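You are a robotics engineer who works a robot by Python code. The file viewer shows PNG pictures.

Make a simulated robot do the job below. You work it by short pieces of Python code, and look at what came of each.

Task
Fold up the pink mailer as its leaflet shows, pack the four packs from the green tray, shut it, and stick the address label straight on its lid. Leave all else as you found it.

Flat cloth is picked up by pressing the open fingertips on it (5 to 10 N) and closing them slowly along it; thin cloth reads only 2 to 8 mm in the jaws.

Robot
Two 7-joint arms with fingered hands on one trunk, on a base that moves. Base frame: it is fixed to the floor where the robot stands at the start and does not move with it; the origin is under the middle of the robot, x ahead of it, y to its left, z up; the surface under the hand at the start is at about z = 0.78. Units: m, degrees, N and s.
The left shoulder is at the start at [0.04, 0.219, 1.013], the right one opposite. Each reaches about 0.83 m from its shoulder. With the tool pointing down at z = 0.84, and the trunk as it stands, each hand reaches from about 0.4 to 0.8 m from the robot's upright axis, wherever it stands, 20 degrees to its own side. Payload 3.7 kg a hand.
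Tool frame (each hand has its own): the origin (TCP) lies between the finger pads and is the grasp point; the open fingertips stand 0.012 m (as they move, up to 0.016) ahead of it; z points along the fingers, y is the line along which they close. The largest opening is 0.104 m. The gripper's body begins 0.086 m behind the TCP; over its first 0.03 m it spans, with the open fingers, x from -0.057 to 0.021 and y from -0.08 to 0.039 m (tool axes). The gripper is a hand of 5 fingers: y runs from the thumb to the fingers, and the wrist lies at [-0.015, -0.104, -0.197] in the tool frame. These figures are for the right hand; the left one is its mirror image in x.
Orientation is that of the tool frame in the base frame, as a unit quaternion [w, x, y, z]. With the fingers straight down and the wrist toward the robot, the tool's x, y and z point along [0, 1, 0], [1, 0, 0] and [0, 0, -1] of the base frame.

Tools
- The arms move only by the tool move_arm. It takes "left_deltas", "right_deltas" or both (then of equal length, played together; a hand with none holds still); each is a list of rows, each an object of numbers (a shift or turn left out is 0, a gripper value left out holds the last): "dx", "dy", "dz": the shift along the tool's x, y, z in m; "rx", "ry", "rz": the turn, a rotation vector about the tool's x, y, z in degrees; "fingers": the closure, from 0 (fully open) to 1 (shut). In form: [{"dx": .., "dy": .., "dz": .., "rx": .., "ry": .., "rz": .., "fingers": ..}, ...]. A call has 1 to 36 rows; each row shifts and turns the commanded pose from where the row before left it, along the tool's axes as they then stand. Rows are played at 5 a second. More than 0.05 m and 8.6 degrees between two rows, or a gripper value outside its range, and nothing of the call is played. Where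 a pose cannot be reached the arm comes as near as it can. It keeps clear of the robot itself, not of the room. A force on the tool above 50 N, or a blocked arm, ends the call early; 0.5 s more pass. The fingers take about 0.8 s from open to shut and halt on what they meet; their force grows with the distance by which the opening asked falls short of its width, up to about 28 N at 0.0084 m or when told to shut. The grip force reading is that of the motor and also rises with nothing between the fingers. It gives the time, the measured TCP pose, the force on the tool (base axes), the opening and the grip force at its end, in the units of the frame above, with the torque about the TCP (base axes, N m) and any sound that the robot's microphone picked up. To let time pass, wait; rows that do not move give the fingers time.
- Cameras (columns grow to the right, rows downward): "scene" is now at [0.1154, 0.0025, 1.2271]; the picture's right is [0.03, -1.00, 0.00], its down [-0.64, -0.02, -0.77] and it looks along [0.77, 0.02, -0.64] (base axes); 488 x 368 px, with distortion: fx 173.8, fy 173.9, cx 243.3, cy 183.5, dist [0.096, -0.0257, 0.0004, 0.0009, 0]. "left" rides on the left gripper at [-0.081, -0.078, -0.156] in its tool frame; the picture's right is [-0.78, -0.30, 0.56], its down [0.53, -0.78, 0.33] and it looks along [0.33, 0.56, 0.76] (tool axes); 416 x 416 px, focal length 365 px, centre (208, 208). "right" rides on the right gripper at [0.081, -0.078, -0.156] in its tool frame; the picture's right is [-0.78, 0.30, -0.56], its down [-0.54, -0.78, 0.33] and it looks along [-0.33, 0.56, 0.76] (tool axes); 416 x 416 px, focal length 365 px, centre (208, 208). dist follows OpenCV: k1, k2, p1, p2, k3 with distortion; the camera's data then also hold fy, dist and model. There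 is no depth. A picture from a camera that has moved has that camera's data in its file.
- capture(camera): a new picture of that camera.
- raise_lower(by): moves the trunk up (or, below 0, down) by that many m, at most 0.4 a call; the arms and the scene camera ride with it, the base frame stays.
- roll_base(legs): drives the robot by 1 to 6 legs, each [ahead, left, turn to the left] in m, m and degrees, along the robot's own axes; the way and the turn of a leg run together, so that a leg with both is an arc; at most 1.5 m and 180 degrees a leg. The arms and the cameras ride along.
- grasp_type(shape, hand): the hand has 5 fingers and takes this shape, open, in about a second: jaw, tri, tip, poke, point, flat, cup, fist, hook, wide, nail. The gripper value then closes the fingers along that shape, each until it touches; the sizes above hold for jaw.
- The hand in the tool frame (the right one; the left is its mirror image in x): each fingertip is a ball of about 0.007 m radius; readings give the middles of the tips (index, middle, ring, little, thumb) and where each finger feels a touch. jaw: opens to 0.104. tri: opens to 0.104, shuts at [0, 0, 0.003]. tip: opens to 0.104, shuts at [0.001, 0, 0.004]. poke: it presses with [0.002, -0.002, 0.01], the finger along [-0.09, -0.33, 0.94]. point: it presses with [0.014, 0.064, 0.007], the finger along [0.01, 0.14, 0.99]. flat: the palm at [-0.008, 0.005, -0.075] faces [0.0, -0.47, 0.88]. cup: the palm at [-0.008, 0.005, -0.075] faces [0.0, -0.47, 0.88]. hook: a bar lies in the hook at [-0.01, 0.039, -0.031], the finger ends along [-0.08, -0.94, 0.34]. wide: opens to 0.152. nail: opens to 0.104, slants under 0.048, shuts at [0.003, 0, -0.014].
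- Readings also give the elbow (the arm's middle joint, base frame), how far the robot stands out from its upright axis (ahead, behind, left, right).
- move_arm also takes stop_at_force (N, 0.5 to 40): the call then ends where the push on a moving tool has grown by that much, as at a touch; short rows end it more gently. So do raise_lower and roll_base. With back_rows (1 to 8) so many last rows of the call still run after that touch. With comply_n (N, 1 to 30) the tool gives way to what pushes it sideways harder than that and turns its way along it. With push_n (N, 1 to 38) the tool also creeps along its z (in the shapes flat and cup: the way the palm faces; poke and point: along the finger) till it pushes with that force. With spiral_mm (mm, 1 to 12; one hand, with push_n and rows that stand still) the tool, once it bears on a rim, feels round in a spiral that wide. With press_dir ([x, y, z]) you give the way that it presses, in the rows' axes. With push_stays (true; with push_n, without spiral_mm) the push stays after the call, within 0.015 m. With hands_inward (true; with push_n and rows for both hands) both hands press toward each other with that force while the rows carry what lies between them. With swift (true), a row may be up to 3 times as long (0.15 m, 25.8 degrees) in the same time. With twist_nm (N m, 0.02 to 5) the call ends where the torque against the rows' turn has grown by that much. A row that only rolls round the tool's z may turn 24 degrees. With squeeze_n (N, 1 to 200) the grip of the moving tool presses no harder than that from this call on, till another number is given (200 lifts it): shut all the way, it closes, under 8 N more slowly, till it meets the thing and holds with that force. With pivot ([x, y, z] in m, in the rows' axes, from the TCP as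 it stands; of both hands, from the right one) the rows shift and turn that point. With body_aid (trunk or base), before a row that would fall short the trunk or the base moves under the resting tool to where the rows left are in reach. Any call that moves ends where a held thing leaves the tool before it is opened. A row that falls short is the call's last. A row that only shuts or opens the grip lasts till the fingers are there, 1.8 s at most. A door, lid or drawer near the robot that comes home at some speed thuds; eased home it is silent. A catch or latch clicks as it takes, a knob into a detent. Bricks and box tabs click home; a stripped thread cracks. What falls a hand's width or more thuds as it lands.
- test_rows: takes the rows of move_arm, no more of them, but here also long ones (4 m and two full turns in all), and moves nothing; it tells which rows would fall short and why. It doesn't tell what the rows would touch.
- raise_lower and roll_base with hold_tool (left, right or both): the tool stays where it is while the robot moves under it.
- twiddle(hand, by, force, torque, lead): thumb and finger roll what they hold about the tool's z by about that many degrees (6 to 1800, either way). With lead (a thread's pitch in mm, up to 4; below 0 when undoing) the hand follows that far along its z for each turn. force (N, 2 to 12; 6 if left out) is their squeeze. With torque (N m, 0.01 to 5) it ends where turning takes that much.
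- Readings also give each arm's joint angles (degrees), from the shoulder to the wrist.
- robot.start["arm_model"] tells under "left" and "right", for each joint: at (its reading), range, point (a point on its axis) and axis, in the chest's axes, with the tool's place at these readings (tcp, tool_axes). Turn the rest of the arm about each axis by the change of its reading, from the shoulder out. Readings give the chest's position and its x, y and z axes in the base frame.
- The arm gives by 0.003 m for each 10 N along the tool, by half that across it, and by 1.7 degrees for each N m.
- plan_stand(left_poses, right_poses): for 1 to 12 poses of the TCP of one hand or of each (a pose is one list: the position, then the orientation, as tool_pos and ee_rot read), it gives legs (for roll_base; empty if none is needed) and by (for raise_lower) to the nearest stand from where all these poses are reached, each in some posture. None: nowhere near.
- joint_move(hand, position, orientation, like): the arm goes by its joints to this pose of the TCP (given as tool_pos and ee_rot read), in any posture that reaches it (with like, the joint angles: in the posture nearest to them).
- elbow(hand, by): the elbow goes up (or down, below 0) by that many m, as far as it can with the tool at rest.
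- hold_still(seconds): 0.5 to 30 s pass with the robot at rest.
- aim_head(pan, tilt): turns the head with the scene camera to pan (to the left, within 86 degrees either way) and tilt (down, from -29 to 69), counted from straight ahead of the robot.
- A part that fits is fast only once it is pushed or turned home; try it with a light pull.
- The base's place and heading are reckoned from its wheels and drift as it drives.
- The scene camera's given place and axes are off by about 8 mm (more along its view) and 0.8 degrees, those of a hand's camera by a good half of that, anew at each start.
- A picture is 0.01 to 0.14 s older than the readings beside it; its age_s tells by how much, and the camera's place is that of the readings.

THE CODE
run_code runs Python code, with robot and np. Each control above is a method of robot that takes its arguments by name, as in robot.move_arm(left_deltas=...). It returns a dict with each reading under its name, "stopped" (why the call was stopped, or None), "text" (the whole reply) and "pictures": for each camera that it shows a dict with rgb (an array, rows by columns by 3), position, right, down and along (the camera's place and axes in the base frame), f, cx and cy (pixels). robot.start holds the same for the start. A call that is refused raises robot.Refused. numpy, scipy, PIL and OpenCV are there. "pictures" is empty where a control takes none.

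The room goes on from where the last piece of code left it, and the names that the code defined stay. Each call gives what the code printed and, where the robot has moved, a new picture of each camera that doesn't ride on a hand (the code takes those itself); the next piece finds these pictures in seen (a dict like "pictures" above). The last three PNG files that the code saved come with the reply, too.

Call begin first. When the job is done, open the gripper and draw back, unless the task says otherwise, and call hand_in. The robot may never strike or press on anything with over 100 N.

Request:
begin()

```text
The code runs in /workdir/runs/start0.
t: 0.0
left_tool_pos: [0.4648, 0.2242, 1.0125]
left_ee_rot: [0.0, 0.707, 0.707, 0.0]
left_ft_force: [0.4, -1.3, 0.2]
left_wrist_torque: [-0.01, 0.02, -0.01]
left_finger_gap: 0.1035
left_grip_force: 0.0
left_shape: jaw
left_fingertips: [[-0.0059, 0.0584, 0.004], [0.0104, 0.0582, 0.0038], [0.0281, 0.0596, -0.0002], [0.0436, 0.057, -0.0193], [-0.0001, -0.0584, 0.0017]]
left_joint angles: [83.6, 43.8, -39.3, 111.8, 66.3, -115.3, 48.9]
left_elbow: [0.2798, 0.4296, 1.0012]
right_tool_pos: [0.5473, -0.2377, 1.0424]
right_ee_rot: [-0.001, 0.707, 0.707, 0.0]
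right_ft_force: [-0.4, 0.1, -0.3]
right_wrist_torque: [0.01, 0.0, -0.01]
right_finger_gap: 0.1036
right_grip_force: 0.1
right_shape: jaw
right_fingertips: [[0.0058, 0.0579, 0.0025], [-0.0113, 0.0589, 0.0046], [-0.0282, 0.0586, 0.0001], [-0.0436, 0.0568, -0.0196], [0.0001, -0.0591, 0.0018]]
right_joint angles: [95.6, 40.6, -52.7, 89.2, -114.3, 103.9, -142.1]
right_elbow: [0.2885, -0.4124, 1.0494]
trunk travel left (down, up): [-0.25, 0.221]
robot x, y, heading: [-0.0005, -0.0024, -0.3]
stands out: [0.623, 0.419, 0.508, 0.492]
chest position: [0.0005, -0.0001, 1.0132]
chest axes: [[1.0, 0.0, -0.0018], [0.0, 1.0, 0.0], [0.0018, 0.0, 1.0]]
head pan, tilt: [1.5, 39.8]
at 0 s; pictures: scene
```

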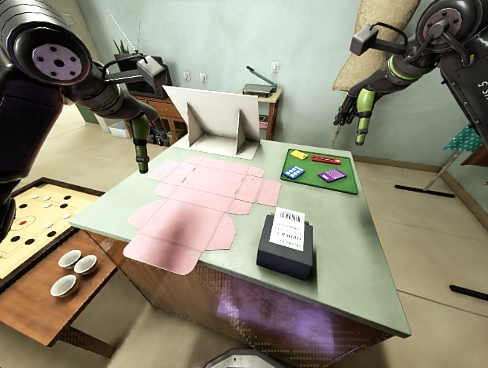

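```python
from PIL import Image
import cv2, json
print({k:(v if k not in('pictures',) else list(v.keys())) for k,v in robot.start.items() if k!='text'})
def save(p,name,scale=2,crop=None):
    a=p['rgb'] if isinstance(p,dict) else p
    if crop: a=a[crop[1]:crop[3],crop[0]:crop[2]]
    Image.fromarray(a).resize((int(a.shape[1]*scale),int(a.shape[0]*scale)),Image.LANCZOS).save(name)
for c in ['scene','left','right']:
    r=robot.capture(camera=c)
    p=r['pictures'][c]
    print({k:v for k,v in p.items() if k!='rgb'})
    save(p,c+'.png',3 if c=='scene' else 2)
```

```text
{'stopped': None, 't': 0.0, 'left_tool_pos': [0.4648, 0.2242, 1.0125], 'left_ee_rot': [0.0, 0.707, 0.707, 0.0], 'left_ft_force': [0.4, -1.3, 0.2], 'left_wrist_torque': [-0.01, 0.02, -0.01], 'left_finger_gap': 0.1035, 'left_grip_force': 0.0, 'left_shape': 'jaw', 'left_fingertips': [[-0.0059, 0.0584, 0.004], [0.0104, 0.0582, 0.0038], [0.0281, 0.0596, -0.0002], [0.0436, 0.057, -0.0193], [-0.0001, -0.0584, 0.0017]], 'left_joint angles': [83.6, 43.8, -39.3, 111.8, 66.3, -115.3, 48.9], 'left_elbow': [0.2798, 0.4296, 1.0012], 'right_tool_pos': [0.5473, -0.2377, 1.0424], 'right_ee_rot': [-0.001, 0.707, 0.707, 0.0], 'right_ft_force': [-0.4, 0.1, -0.3], 'right_wrist_torque': [0.01, 0.0, -0.01], 'right_finger_gap': 0.1036, 'right_grip_force': 0.1, 'right_shape': 'jaw', 'right_fingertips': [[0.0058, 0.0579, 0.0025], [-0.0113, 0.0589, 0.0046], [-0.0282, 0.0586, 0.0001], [-0.0436, 0.0568, -0.0196], [0.0001, -0.0591, 0.0018]], 'right_joint angles': [95.6, 40.6, -52.7, 89.2, -114.3, 103.9, -142.1], 'right_elbow': [0.2885, -0.4124, 1.0494], 'trunk travel left (down, up)': [-0.25, 0.221], 'robot x, y, heading': [-0.0005, -0.0024, -0.3], 'stands out': [0.623, 0.419, 0.508, 0.492], 'chest position': [0.0005, -0.0001, 1.0132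], 'chest axes': [[1.0, 0.0, -0.0018], [0.0, 1.0, 0.0], [0.0018, 0.0, 1.0]], 'head pan, tilt': [1.5, 39.8], 'pictures': ['scene', 'right', 'left'], 'arm_model': {'left': {'at': [83.63, 43.76, -39.29, 111.76, 66.26, -115.25, 48.87], 'range': [[-66.0, 170.0], [-23.0, 147.0], [-147.0, 147.0], [2.0, 144.0], [-164.0, 164.0], [-115.0, 115.0], [-172.0, 172.0]], 'point': [[0.0382, 0.1506, 0.0007], [0.0382, 0.2191, 0.0007], [0.1065, 0.2849, -0.0068], [0.2763, 0.4294, -0.0099], [0.3138, 0.375, 0.0595], [0.3569, 0.2394, 0.1987], [0.3901, 0.2394, 0.1549]], 'axis': [[0.0, -1.0, 0.0], [0.1092, 0.0, 0.994], [-0.7179, -0.6917, 0.0788], [0.463, -0.5589, -0.6879], [-0.2166, 0.6812, -0.6993], [-0.6003, -0.6578, -0.4548], [-0.6038, 0.0, 0.7971]], 'slides': [False, False, False, False, False, False, False], 'tcp': [0.4618, 0.2244, 0.0017], 'tool_axes': [[-0.0001, 1.0, 0.0], [1.0, 0.0001, 0.0025], [0.0025, 0.0, -1.0]]}, 'right': {'at': [95.56, 40.56, -52.73, 89.23, -114.31, 103.92, -142.14], 'range': [[-66.0, 170.0], [-23.0, 147.0], [-147.0, 147.0], [2.0, 144.0], [-164.0, 164.0], [-115.0, 115.0], [-172.0, 172.0]], 'point': [[0.0382, -0.1506, 0.0007], [0.0382, -0.2192, 0.0007], [0.1101, -0.281, 0.0078], [0.2871, -0.4133, 0.0375], [0.3457, -0.3707, 0.1002], [0.4383, -0.252, 0.2305], [0.4715, -0.252, 0.1867]], 'axis': [[0.0, -1.0, 0.0], [0.0987, 0.0, -0.9951], [0.7561, -0.6502, 0.0749], [-0.4703, -0.4601, 0.753], [0.4653, 0.5958, 0.6546], [-0.4897, 0.7893, -0.3703], [0.6038, 0.0006, -0.7972]], 'slides': [False, False, False, False, False, False, False], 'tcp': [0.5432, -0.2369, 0.0335], 'tool_axes': [[-0.0006, 1.0, 0.0003], [1.0, 0.0006, 0.0024], [0.0024, 0.0003, -1.0]]}}}
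{'position': array([0.1154, 0.0025, 1.2271]), 'right': array([ 0.026 , -0.9997,  0.    ]), 'down': array([-0.6416, -0.0167, -0.7669]), 'along': array([ 0.7666,  0.02  , -0.6418]), 'f': 173.8, 'cx': 243.3, 'cy': 183.5, 'fy': 173.9, 'dist': array([ 0.096 , -0.0257,  0.0004,  0.0009,  0.    ]), 'model': 'radial', 'age_s': 0.031}
{'position': array([0.3885, 0.1435, 1.1676]), 'right': array([-0.2961, -0.7761, -0.5568]), 'down': array([-0.7775,  0.5345, -0.3315]), 'along': array([ 0.5549,  0.3347, -0.7617]), 'f': 364.8, 'cx': 208.0, 'cy': 208.0, 'age_s': 0.04}
{'position': array([ 0.4689, -0.1546,  1.1994]), 'right': array([ 0.2978, -0.7752,  0.5573]), 'down': array([-0.7763, -0.5363, -0.3312]), 'along': array([ 0.5557, -0.3339, -0.7614]), 'f': 364.8, 'cx': 208.0, 'cy': 208.0, 'age_s': 0.046}
at 0 s; pictures: scene.png, left.png, right.png
```

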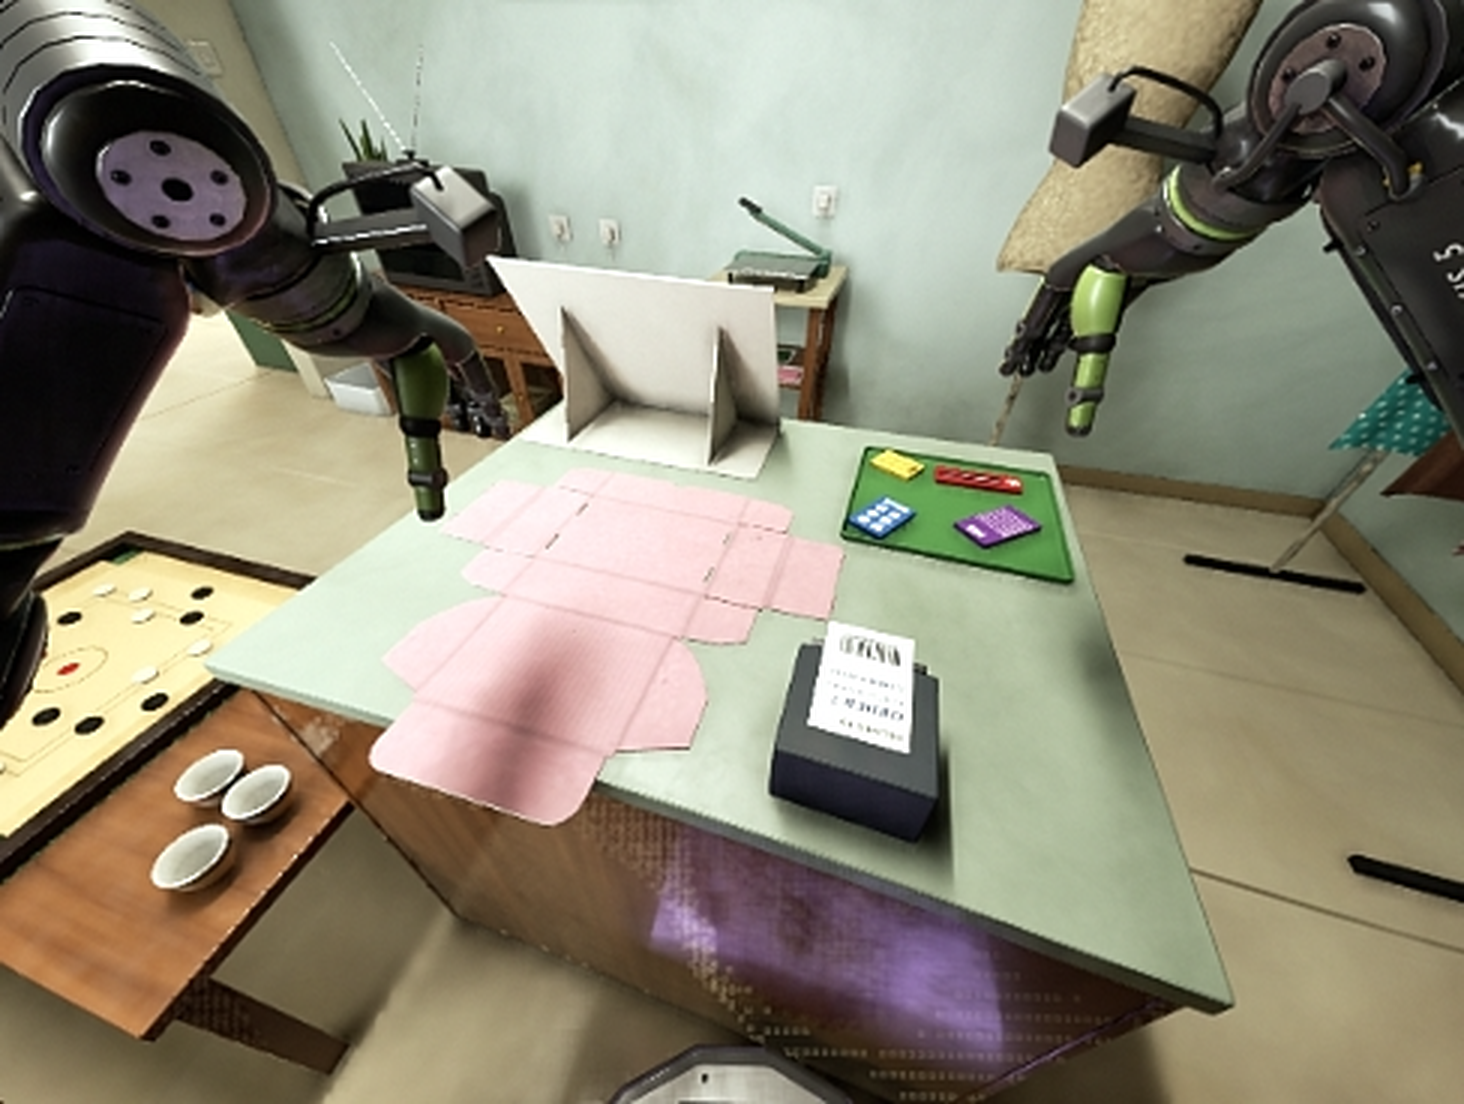

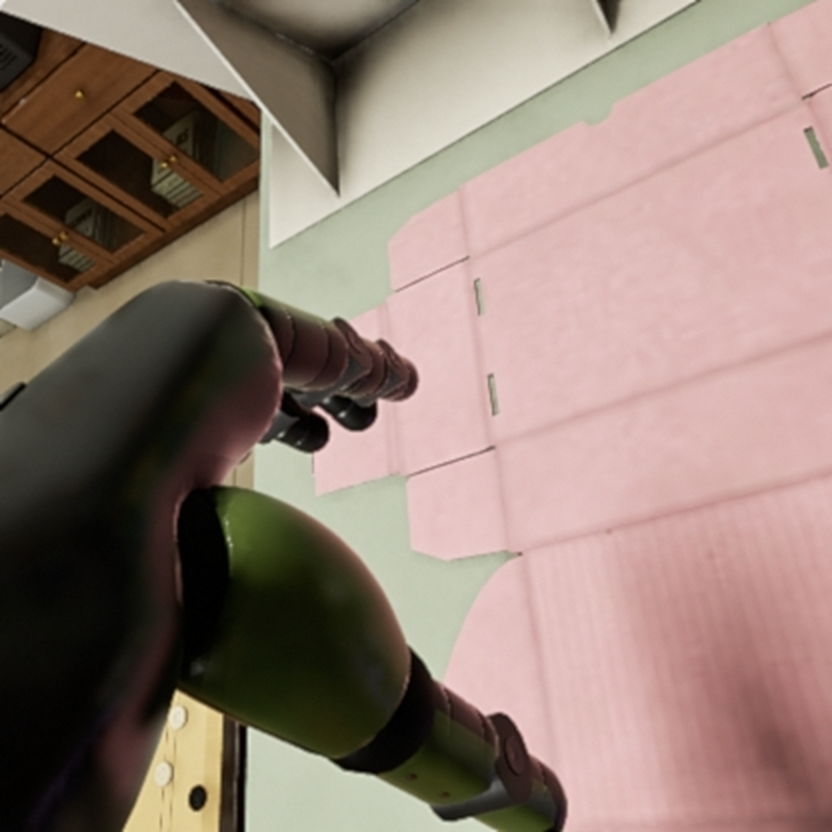

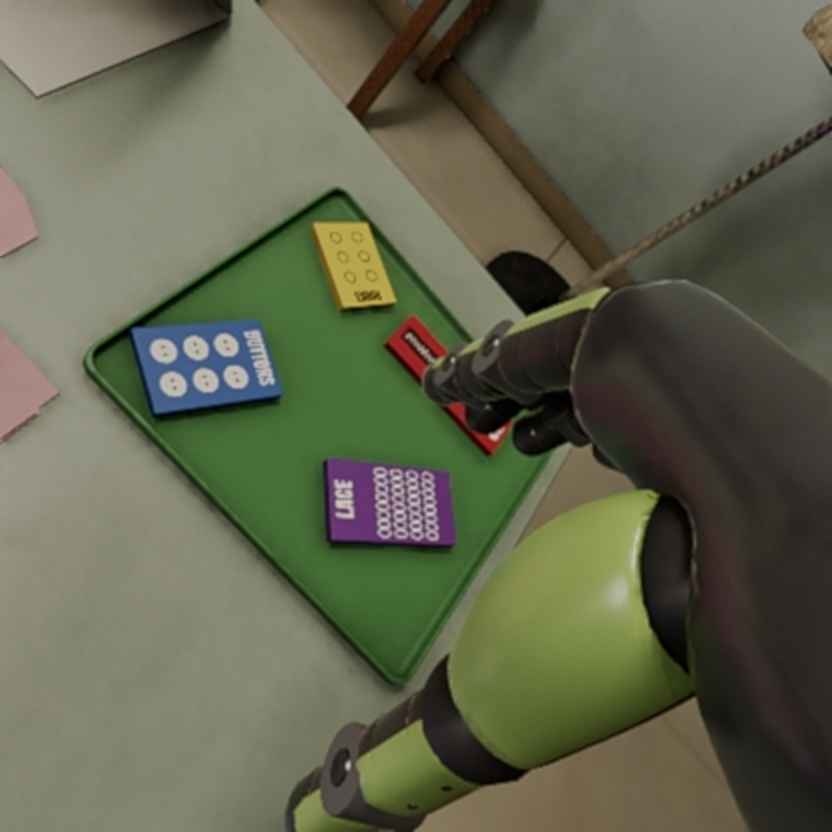

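```python
ims=[]
pans={}
for pan,tilt in [(70,30),(0,15),(-70,30)]:
    r=robot.aim_head(pan=pan,tilt=tilt)
    p=robot.capture(camera='scene')['pictures']['scene']
    pans[(pan,tilt)]=p
    save(p,f'pan{pan}.png',2.5)
print(r['text'])
```

```text
t: 5.4
left_tool_pos: [0.4649, 0.2242, 1.0124]
left_ee_rot: [0.0, 0.707, 0.707, 0.0]
left_ft_force: [-0.5, 0.2, 0.5]
left_wrist_torque: [0.02, -0.01, 0.01]
left_finger_gap: 0.1035
left_grip_force: 0.0
left_shape: jaw
left_fingertips: [[-0.0059, 0.0584, 0.004], [0.0104, 0.0582, 0.0038], [0.0281, 0.0596, -0.0002], [0.0436, 0.057, -0.0193], [-0.0001, -0.0584, 0.0017]]
left_joint angles: [83.6, 43.7, -39.3, 111.7, 66.3, -115.3, 48.8]
left_elbow: [0.2798, 0.4296, 1.0012]
right_tool_pos: [0.5474, -0.2377, 1.0423]
right_ee_rot: [-0.001, 0.707, 0.707, 0.0]
right_ft_force: [-0.2, 0.4, 0.4]
right_wrist_torque: [0.02, -0.04, -0.01]
right_finger_gap: 0.1036
right_grip_force: 0.1
right_shape: jaw
right_fingertips: [[0.0058, 0.0579, 0.0025], [-0.0113, 0.0589, 0.0046], [-0.0282, 0.0586, 0.0001], [-0.0436, 0.0568, -0.0196], [0.0001, -0.0591, 0.0018]]
right_joint angles: [95.6, 40.5, -52.7, 89.1, -114.3, 103.9, -142.2]
right_elbow: [0.2885, -0.4124, 1.0494]
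trunk travel left (down, up): [-0.25, 0.221]
robot x, y, heading: [-0.0005, -0.0024, -0.3]
stands out: [0.623, 0.419, 0.508, 0.492]
chest position: [0.0005, -0.0001, 1.0132]
chest axes: [[1.0, 0.0, -0.0018], [0.0, 1.0, 0.0], [0.0018, 0.0, 1.0]]
head pan, tilt: [-70.0, 30.1]
at 5 s; pictures: scene, pan70.png, pan0.png, pan-70.png
```

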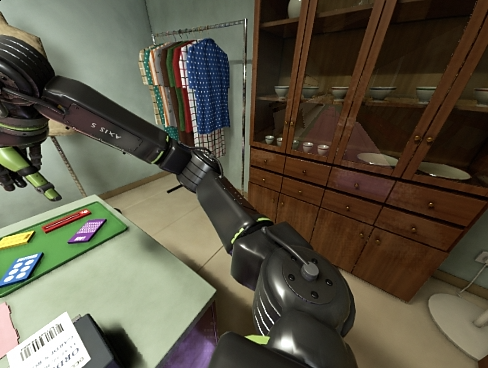

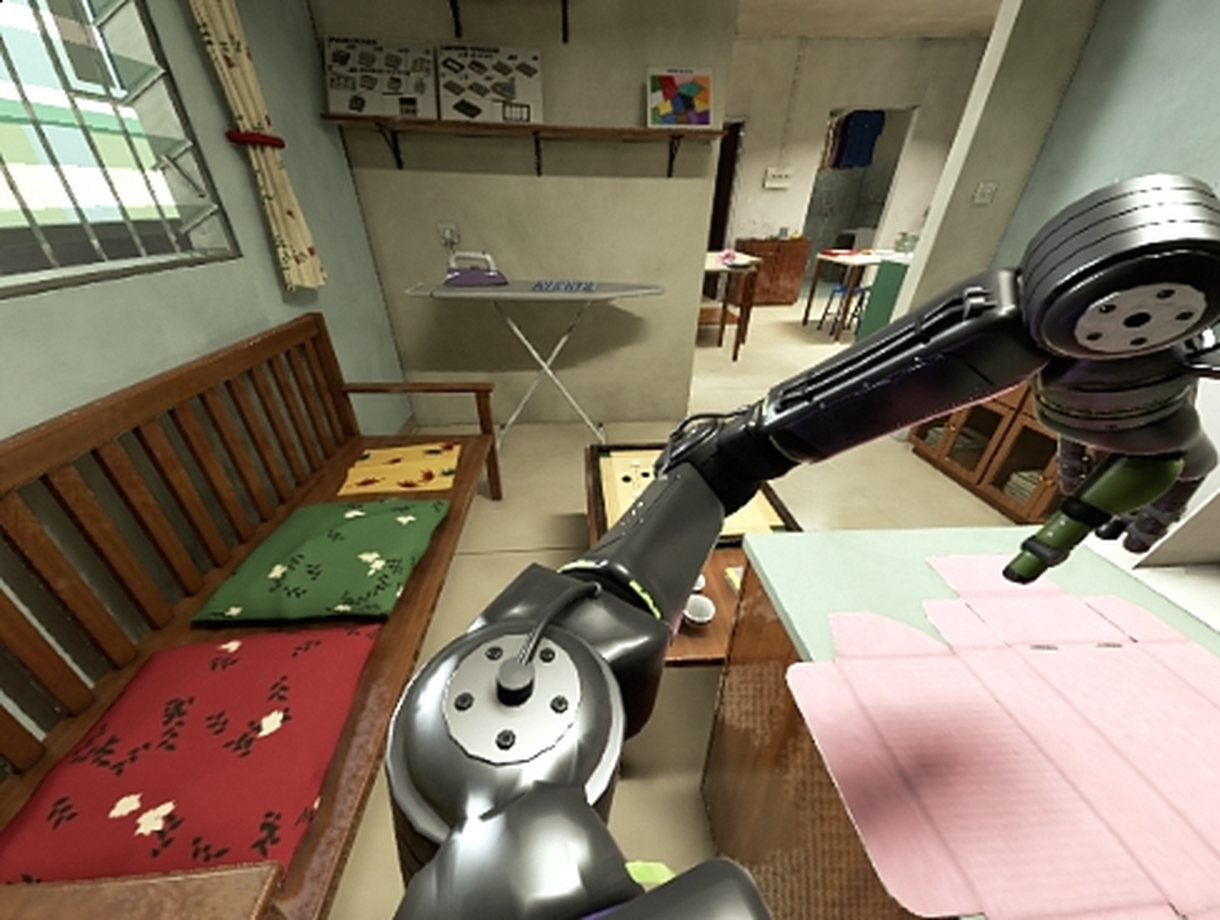

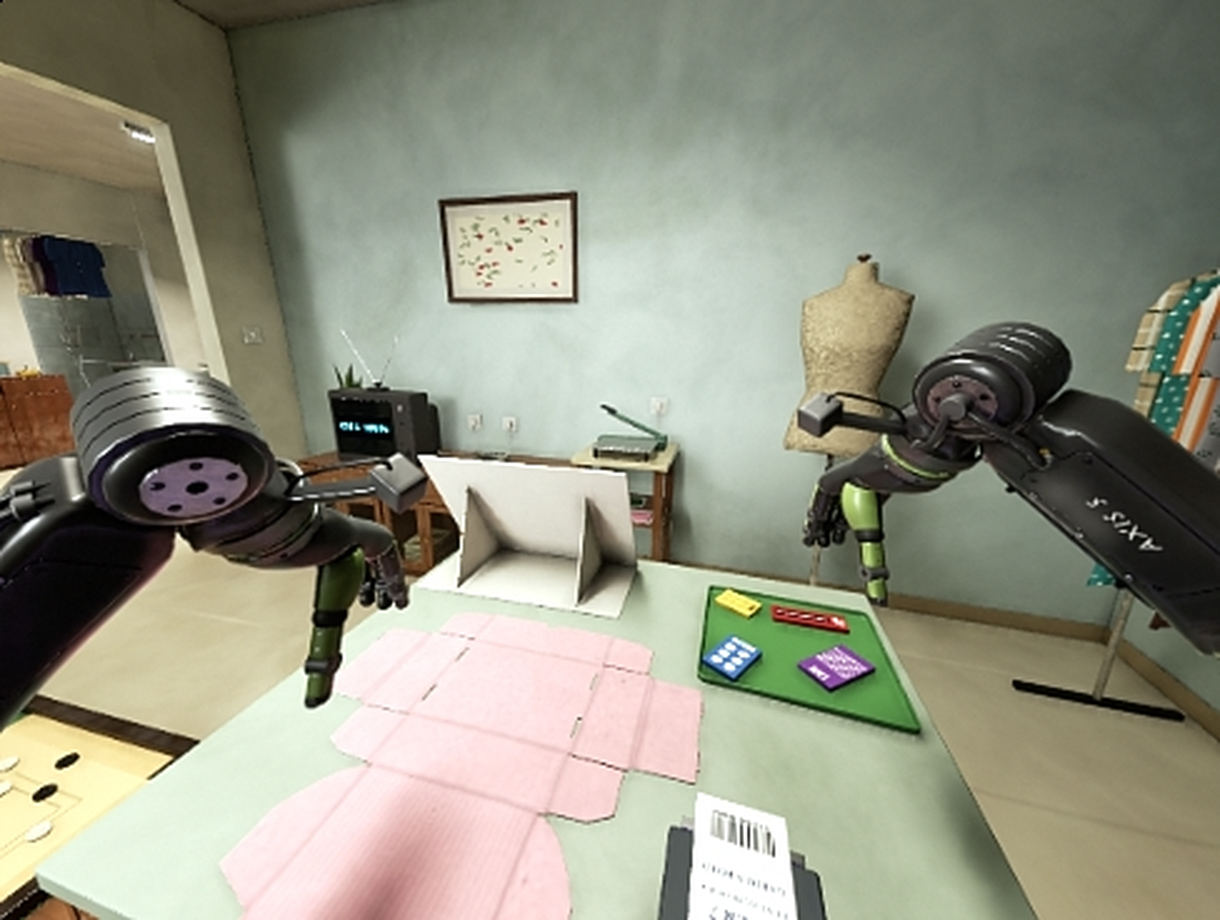

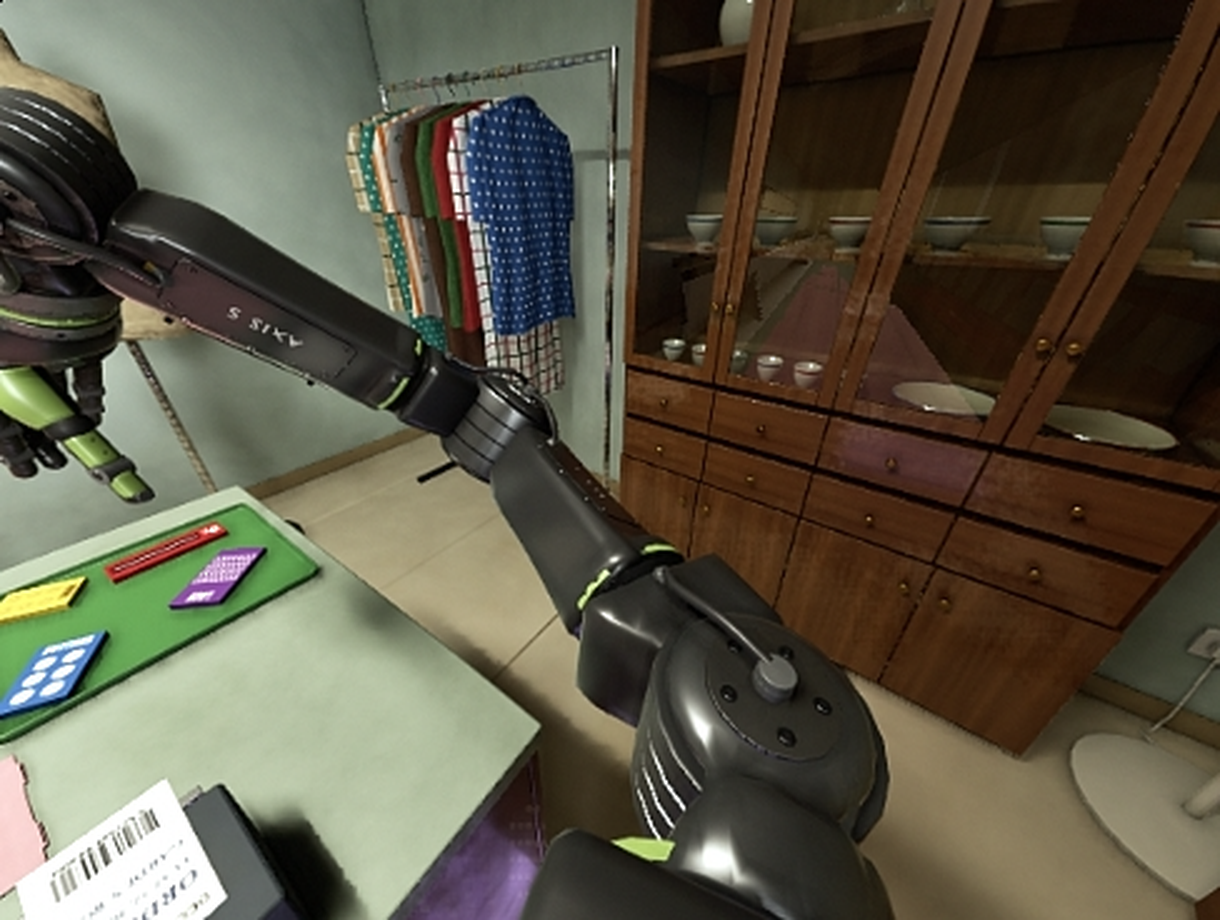

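```python
from scipy.spatial.transform import Rotation as Rot
def proj(p,P):
    P=np.asarray(P,float); d=P-np.array(p['position'])
    x=d@np.array(p['right']); y=d@np.array(p['down']); z=d@np.array(p['along'])
    zz=np.where(z>1e-4,z,np.nan)
    x=x/zz;y=y/zz
    if 'dist' in p and p['dist'] is not None:
        k1,k2,p1,p2,k3=p['dist']; r2=x*x+y*y
        r2c=np.where(r2>3.3,np.nan,r2)
        s=1+k1*r2c+k2*r2c**2+k3*r2c**3
        x,y=x*s+2*p1*x*y+p2*(r2+2*x*x), y*s+p1*(r2+2*y*y)+2*p2*x*y
    return np.stack([p['f']*x+p['cx'],p.get('fy',p['f'])*y+p['cy']],-1)
def ray(p,u,v):
    x=(u-p['cx'])/p['f'];y=(v-p['cy'])/p.get('fy',p['f'])
    if 'dist' in p and p['dist'] is not None:
        k1,k2,p1,p2,k3=p['dist']; xd,yd=x,y
        for _ in range(40):
            r2=x*x+y*y; s=1+k1*r2+k2*r2**2
            x,y=(xd-2*p1*x*y-p2*(r2+2*x*x))/s,(yd-p1*(r2+2*y*y)-2*p2*x*y)/s
    d=x*np.array(p['right'])+y*np.array(p['down'])+np.array(p['along'])
    return d/np.linalg.norm(d)
def onz(p,u,v,z):
    d=ray(p,u,v);o=np.array(p['position']);return o+d*(z-o[2])/d[2]
def topview(p,z,xr,yr,res=0.001,grid=0.1,name=None):
    xs=np.arange(xr[1],xr[0],-res);ys=np.arange(yr[1],yr[0],-res)
    X,Y=np.meshgrid(xs,ys,indexing='ij')
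    uv=proj(p,np.stack([X,Y,np.full_like(X,z)],-1))
    uv=np.nan_to_num(uv,nan=-100).astype(np.float32)
    im=cv2.remap(p['rgb'],uv[...,0],uv[...,1],cv2.INTER_CUBIC)
    if grid:
        for x in np.arange(np.ceil(xr[0]/grid)*grid,xr[1],grid):
            i=int(round((xr[1]-x)/res)); 
            ov=im.copy();cv2.line(ov,(0,i),(im.shape[1],i),(0,0,255),1);im=cv2.addWeighted(ov,0.35,im,0.65,0);cv2.putText(im,f'{x:.2f}',(2,i-2),0,0.4,(255,255,0),1)
        for y in np.arange(np.ceil(yr[0]/grid)*grid,yr[1],grid):
            j=int(round((yr[1]-y)/res));ov=im.copy();cv2.line(ov,(j,0),(j,im.shape[0]),(0,0,255),1);im=cv2.addWeighted(ov,0.35,im,0.65,0);cv2.putText(im,f'{y:.2f}',(j+2,12),0,0.4,(255,255,0),1)
    if name: Image.fromarray(im).save(name)
    return im
p0=robot.start['pictures']['scene']
for u,v in [(205,662),(1232,1003),(1053,455)]:
    print(onz(p0,u/3,v/3,0.78))
topview(p0,0.78,(0.1,1.3),(-0.6,0.7),name='top.png')
ims=[topview(p,0.0,(-1.0,3.0),(-2.5,2.5),res=0.005,grid=0.5) for p in [pans[(0,15)],pans[(-70,30)]]]
Image.fromarray(ims[0]).save('f0.png');Image.fromarray(ims[1]).save('f1.png')
```

```text
[0.46032259 0.54318742 0.78      ]
[ 0.21450562 -0.31067464  0.78      ]
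[ 0.9069652 -0.5060909  0.78     ]
at 5 s; pictures: top.png, f0.png, f1.png
```

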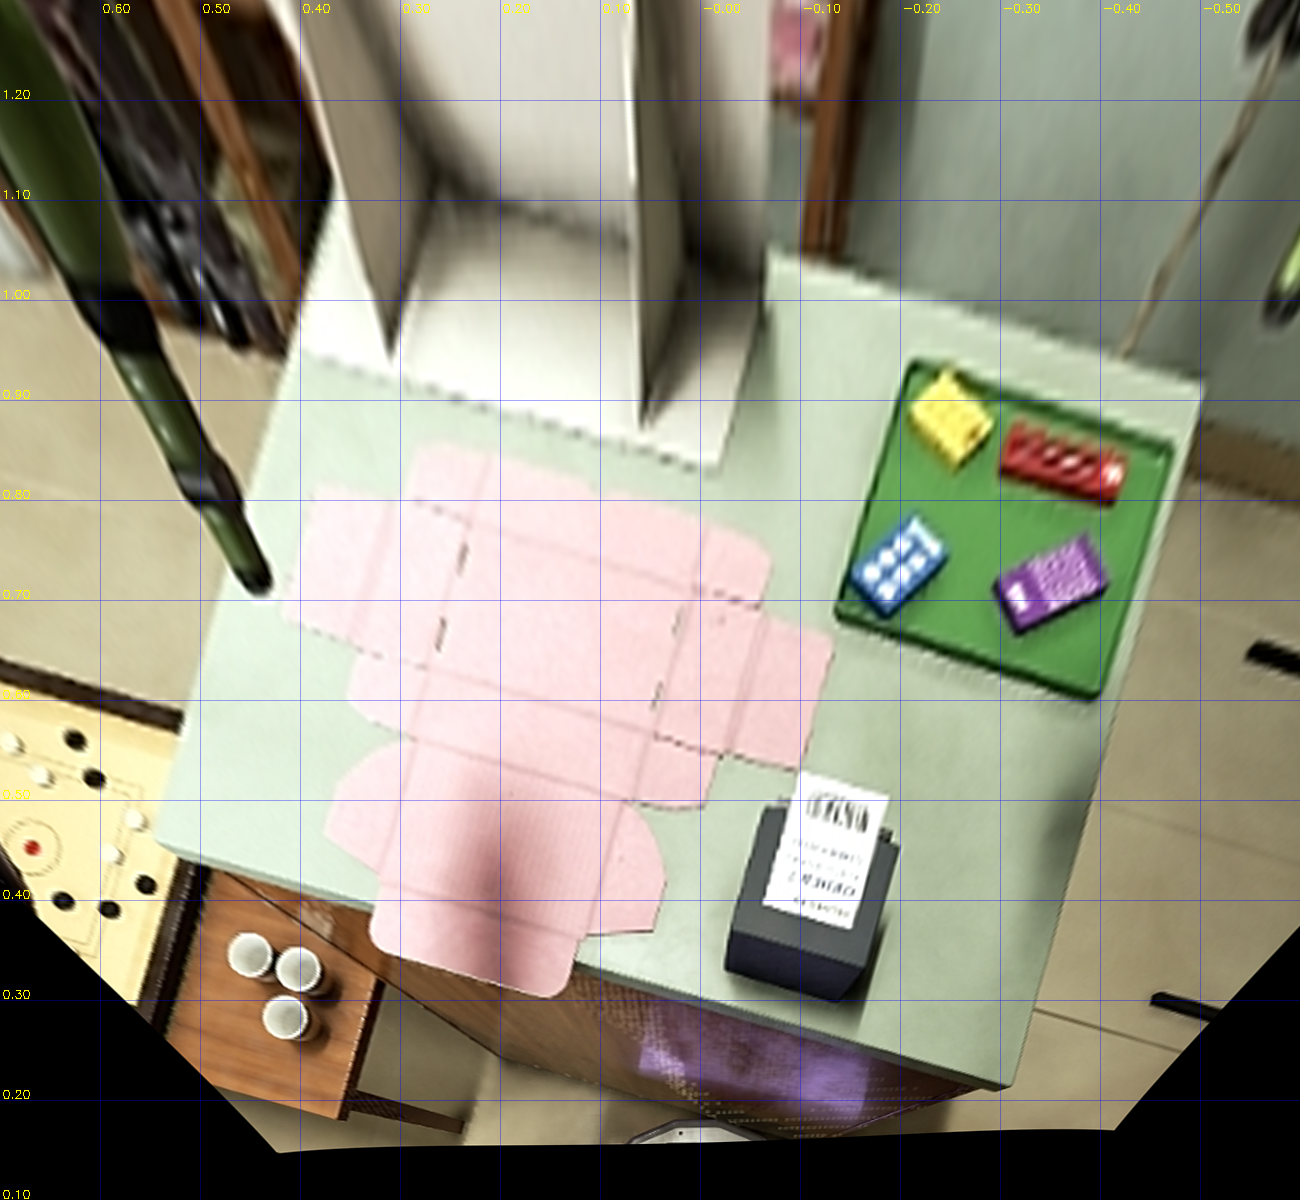

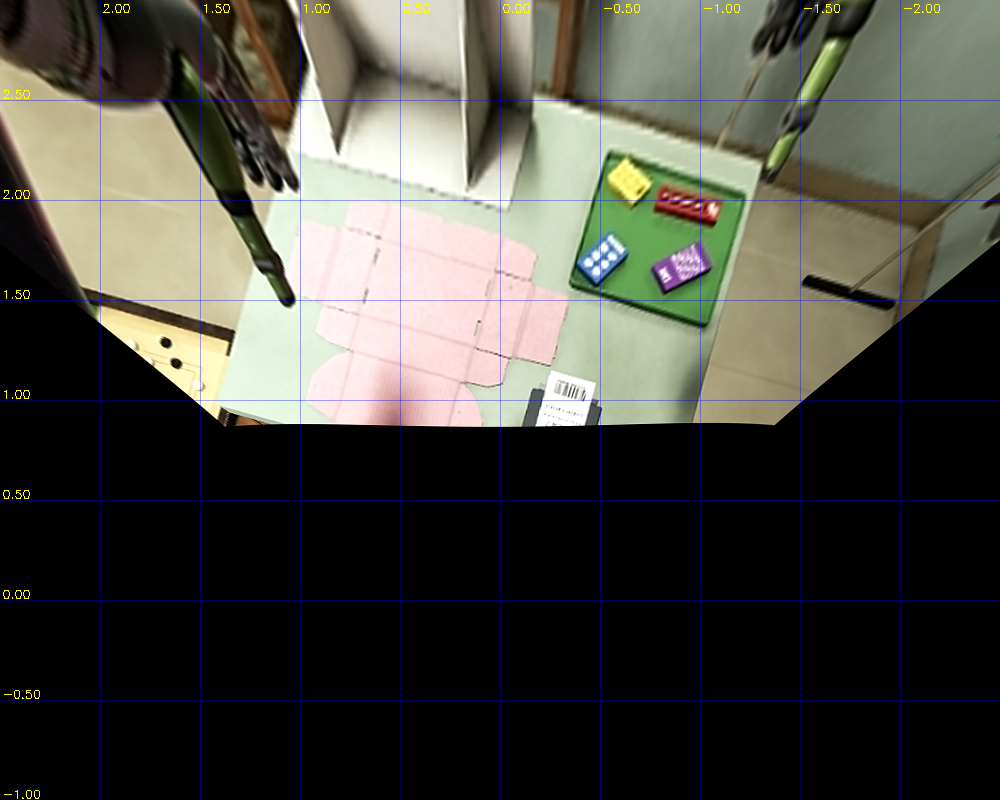

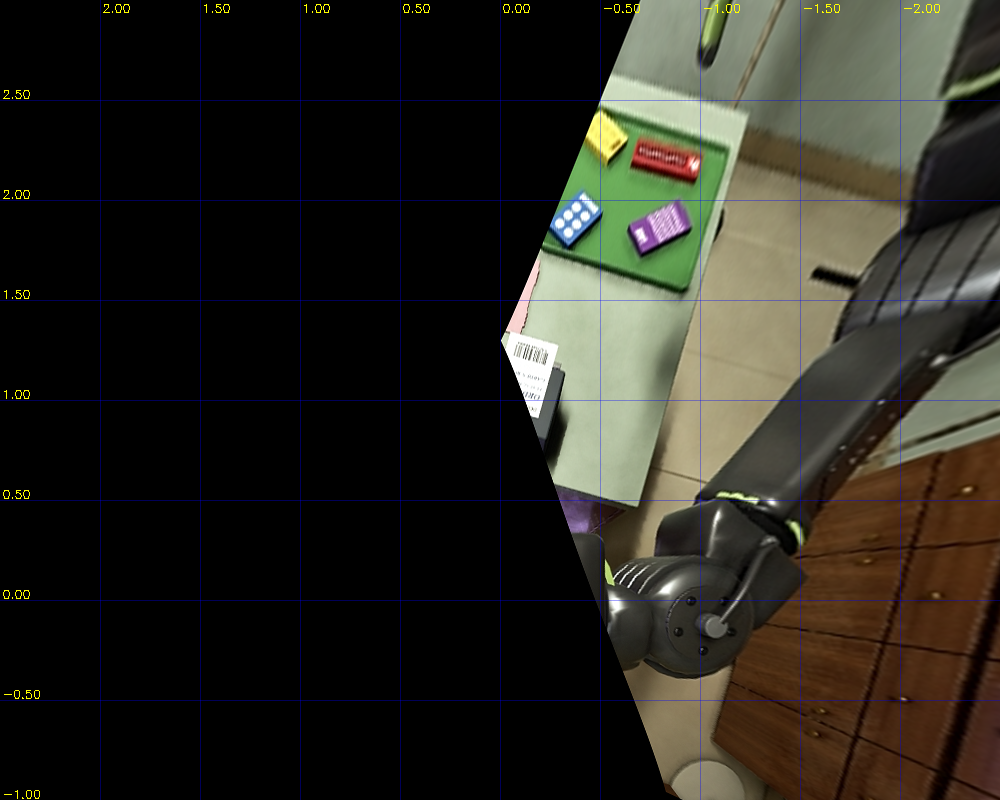

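```python
for pan,tilt in [(-30,69),(-86,60),(86,60)]:
    r=robot.aim_head(pan=pan,tilt=tilt)
    p=robot.capture(camera='scene')['pictures']['scene']
    pans[(pan,tilt)]=p
    save(p,f'pan{pan}.png',2.5)
print([m for m in dir(robot) if not m.startswith('_')])
```

```text
['Refused', 'start']
at 12 s; pictures: scene, pan-30.png, pan-86.png, pan86.png
```

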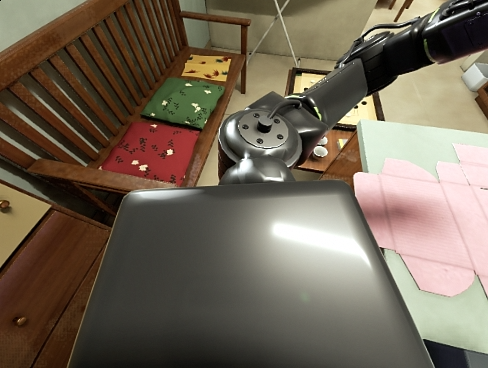

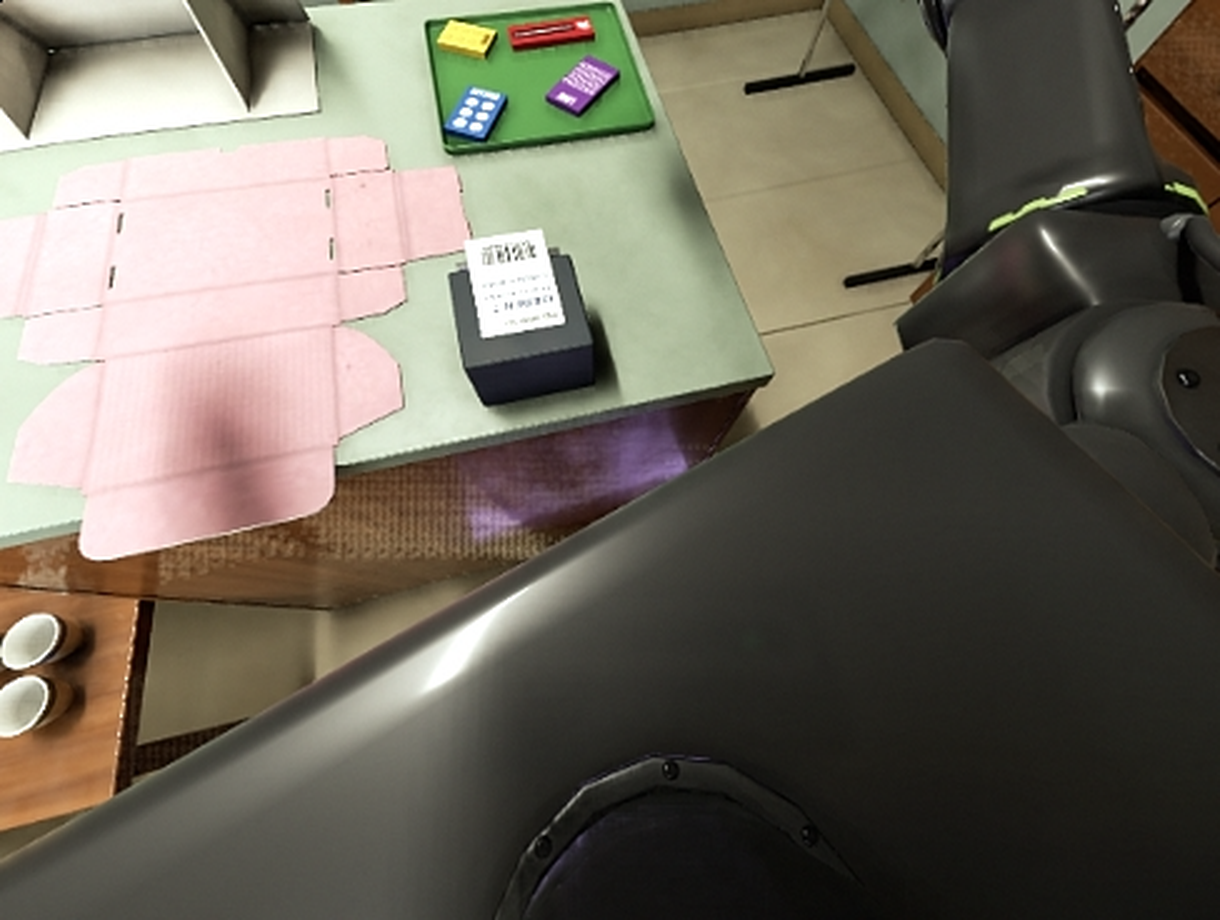

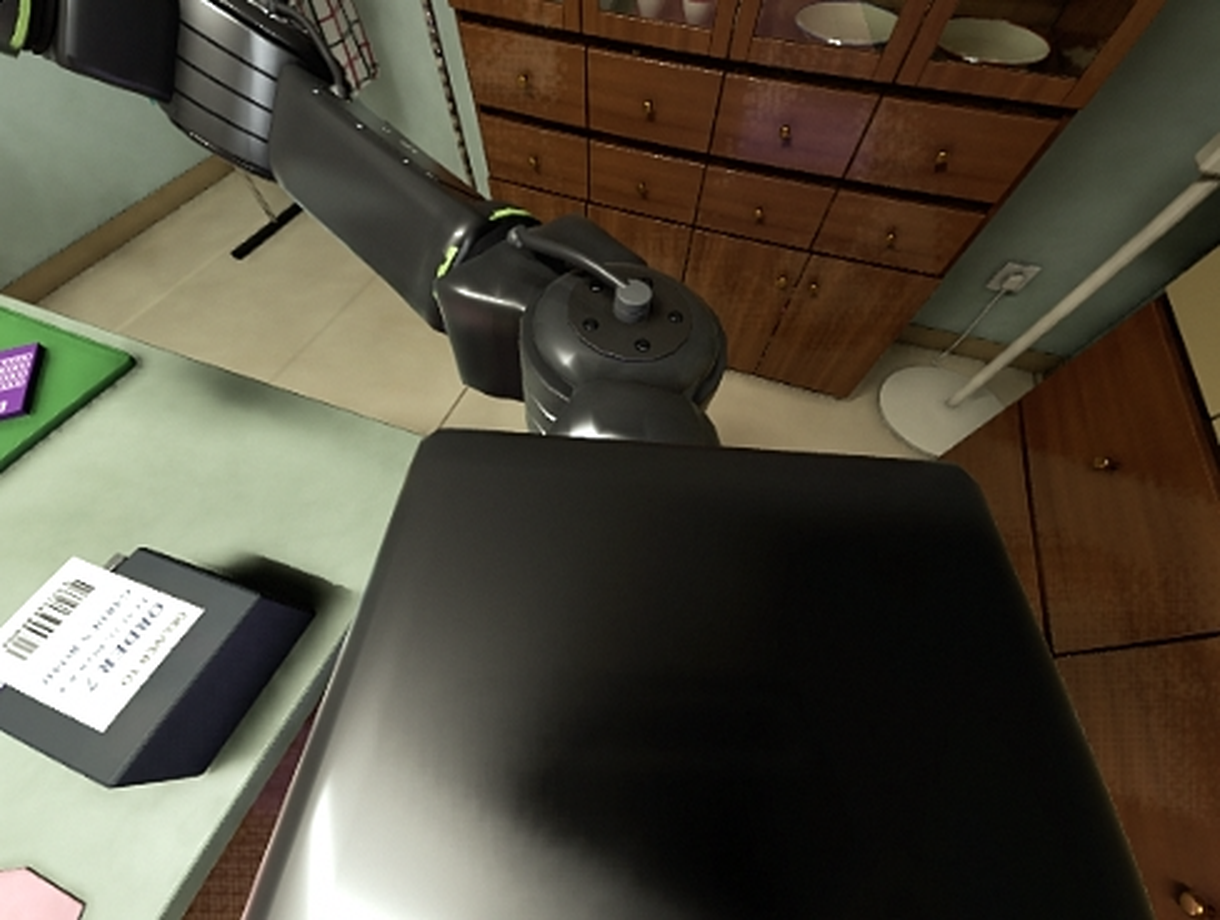

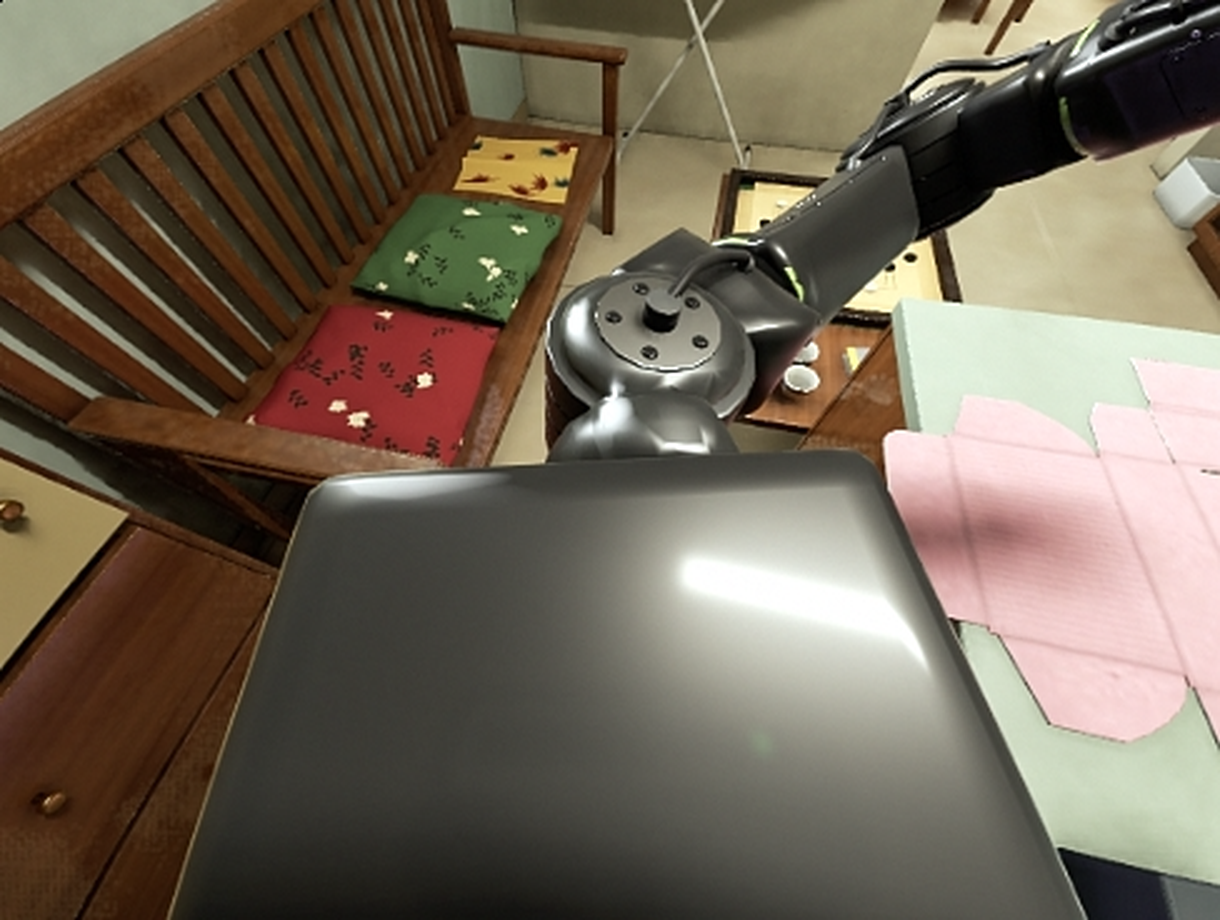

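```python
TH=np.radians(-16.0)
def uv(P): 
    P=np.asarray(P);return np.array([P[0]*np.cos(TH)+P[1]*np.sin(TH),-P[0]*np.sin(TH)+P[1]*np.cos(TH)]).round(3)
def fl(key,pts,z=0,s=2.5):
    for (u,v) in pts: print(key,(u,v),uv(onz(pans[key],u/s,v/s,z)))
fl((-86,60),[(845,398),(728,372),(880,400),(935,455),(234,255),(300,208)])
fl((-70,30),[(1020,755),(880,682),(780,625),(420,480)])
fl((-30,69),[(845,282),(745,90),(852,68),(320,608),(720,450)])
fl((86,60),[(280,572),(610,235),(745,165)])
fl((86,60),[(485,465),(612,140)],0.42)
fl((70,30),[(700,795),(497,500),(628,778)])
fl((0,15),[(660,560),(1185,717),(1015,683),(900,610)])
```

```text
(-86, 60) (845, 398) [-0.385 -1.21 ]
(-86, 60) (728, 372) [ 0.004 -1.195]
(-86, 60) (880, 400) [-0.491 -1.238]
(-86, 60) (935, 455) [-0.655 -1.071]
(-86, 60) (234, 255) [ 2.022 -1.084]
(-86, 60) (300, 208) [ 1.995 -1.443]
(-70, 30) (1020, 755) [-0.383 -1.216]
(-70, 30) (880, 682) [-0.081 -1.222]
(-70, 30) (780, 625) [ 0.209 -1.246]
(-70, 30) (420, 480) [ 1.996 -1.059]
(-30, 69) (845, 282) [ 0.949 -1.042]
(-30, 69) (745, 90) [ 1.943 -1.045]
(-30, 69) (852, 68) [ 1.943 -1.5  ]
(-30, 69) (320, 608) [0.315 0.673]
(-30, 69) (720, 450) [ 0.474 -0.447]
(86, 60) (280, 572) [-0.924  0.234]
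(86, 60) (610, 235) [-0.367  1.868]
(86, 60) (745, 165) [0.172 2.514]
(86, 60) (485, 465) [-0.331  0.451]
(86, 60) (612, 140) [-0.332  1.728]
(70, 30) (700, 795) [0.283 0.63 ]
(70, 30) (497, 500) [-0.393  1.888]
(70, 30) (628, 778) [0.115 0.675]
(0, 15) (660, 560) [2.499 0.396]
(0, 15) (1185, 717) [ 1.95  -1.486]
(0, 15) (1015, 683) [ 1.964 -1.028]
(0, 15) (900, 610) [ 2.359 -0.783]
at 12 s; pictures: none, as the robot has not moved
```

```python
from scipy.optimize import least_squares
from scipy.spatial.transform import Slerp
AM=robot.start['arm_model']
S={}   # last state
def upd(r):
    for k,v in r.items():
        if k not in('pictures','text'): S[k]=v
    S['text']=r.get('text'); 
    if r.get('pictures'): S['pics']=r['pictures']
    return r
upd(robot.hold_still(seconds=0.5))
def q2R(q): return Rot.from_quat([q[1],q[2],q[3],q[0]]).as_matrix()
def R2q(R):
    x,y,z,w=Rot.from_matrix(R).as_quat();return [float(w),float(x),float(y),float(z)]
def pose(h): return np.array(S[h+'_tool_pos']),q2R(S[h+'_ee_rot'])
def chest(): return np.array(S['chest position']),np.array(S['chest axes']).T
def rv(v): return Rot.from_rotvec(np.radians(np.asarray(v,float))).as_matrix()
def _rod(a,t):
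    K=np.array([[0,-a[2],a[1]],[a[2],0,-a[0]],[-a[1],a[0],0]]);return np.eye(3)+np.sin(t)*K+(1-np.cos(t))*K@K
def fk(h,q,C=None):
    m=AM[h];R=np.eye(3);t=np.zeros(3);pts=[]
    for i in range(7):
        p=np.array(m['point'][i]);a=np.array(m['axis'][i]);a=a/np.linalg.norm(a)
        pts.append(R@p+t)
        Ri=_rod(a,np.radians(q[i]-m['at'][i]))
        t=R@(p-Ri@p)+t;R=R@Ri
    P=R@np.array(m['tcp'])+t;RR=R@np.array(m['tool_axes']).T
    cp,cR=C if C is not None else chest()
    return cR@P+cp,cR@RR,np.array([cR@x+cp for x in pts])
for h in ['left','right']:
    print(fk(h,S[h+'_joint angles'])[:2],pose(h))
for q in [[0,10,0,90,0,0,0],[10,5,0,110,0,0,0],[10,5,0,110,0,0,90],[10,5,0,110,0,0,-90],[10,5,0,110,90,0,0]]:
  for h in ['left','right']:
    P,R,pts=fk(h,q);print(h,q,P.round(3),R.T.round(2).tolist(),pts[3].round(3),pts[5].round(3))
```

```text
(array([0.46223989, 0.22419962, 1.01363789]), array([[ 1.30267601e-03,  1.00000266e+00, -1.57861981e-03],
       [ 9.99999020e-01, -1.30165587e-03,  5.34108570e-04],
       [ 5.32301842e-04, -1.57931403e-03, -1.00000336e+00]])) (array([0.4649, 0.2243, 1.0124]), array([[ 0.,  1.,  0.],
       [ 1.,  0.,  0.],
       [ 0.,  0., -1.]]))
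(array([ 0.54406063, -0.23675517,  1.04619768]), array([[-1.04945936e-03,  1.00000384e+00,  7.66141450e-04],
       [ 9.99998981e-01,  1.04945475e-03,  1.18069348e-03],
       [ 1.18132773e-03,  7.67200541e-04, -1.00000356e+00]])) (array([ 0.5474, -0.2376,  1.0423]), array([[ 1.00030109e-06,  9.99999000e-01, -1.41442574e-03],
       [ 9.99999000e-01,  1.00030109e-06,  1.41442574e-03],
       [ 1.41442574e-03, -1.41442574e-03, -9.99997999e-01]]))
left [0, 10, 0, 90, 0, 0, 0] [0.572 0.269 0.644] [[-0.0, 0.98, 0.17], [0.6, -0.14, 0.79], [0.8, 0.1, -0.59]] [0.059 0.274 0.701] [0.351 0.278 0.682]
right [0, 10, 0, 90, 0, 0, 0] [ 0.572 -0.269  0.644] [[-0.0, 0.98, -0.17], [0.6, 0.14, 0.79], [0.8, -0.1, -0.59]] [ 0.059 -0.274  0.702] [ 0.351 -0.278  0.682]
left [10, 5, 0, 110, 0, 0, 0] [0.586 0.221 0.913] [[-0.02, 1.0, 0.09], [0.12, -0.08, 0.99], [0.99, 0.03, -0.12]] [0.113 0.247 0.706] [0.377 0.24  0.835]
right [10, 5, 0, 110, 0, 0, 0] [ 0.586 -0.221  0.913] [[0.02, 1.0, -0.09], [0.12, 0.08, 0.99], [0.99, -0.03, -0.12]] [ 0.113 -0.247  0.706] [ 0.377 -0.24   0.835]
left [10, 5, 0, 110, 0, 0, 90] [0.561 0.197 0.955] [[0.5, 0.08, -0.86], [0.51, 0.78, 0.37], [0.7, -0.62, 0.35]] [0.113 0.247 0.706] [0.377 0.24  0.835]
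right [10, 5, 0, 110, 0, 0, 90] [ 0.561 -0.197  0.955] [[-0.5, 0.08, 0.86], [0.51, -0.78, 0.37], [0.7, 0.62, 0.35]] [ 0.113 -0.247  0.706] [ 0.377 -0.24   0.835]
left [10, 5, 0, 110, 0, 0, -90] [0.575 0.27  0.935] [[-0.5, -0.08, 0.86], [0.53, -0.81, 0.23], [0.68, 0.58, 0.45]] [0.113 0.247 0.706] [0.377 0.24  0.835]
right [10, 5, 0, 110, 0, 0, -90] [ 0.575 -0.27   0.935] [[0.5, -0.08, -0.86], [0.53, 0.81, 0.23], [0.68, -0.58, 0.45]] [ 0.113 -0.247  0.706] [ 0.377 -0.24   0.835]
left [10, 5, 0, 110, 90, 0, 0] [0.561 0.197 0.955] [[0.5, 0.08, -0.86], [0.51, 0.78, 0.37], [0.7, -0.62, 0.35]] [0.113 0.247 0.706] [0.377 0.24  0.835]
right [10, 5, 0, 110, 90, 0, 0] [ 0.561 -0.197  0.955] [[-0.5, 0.08, 0.86], [0.51, -0.78, 0.37], [0.7, 0.62, 0.35]] [ 0.113 -0.247  0.706] [ 0.377 -0.24   0.835]
at 12 s; pictures: scene
```

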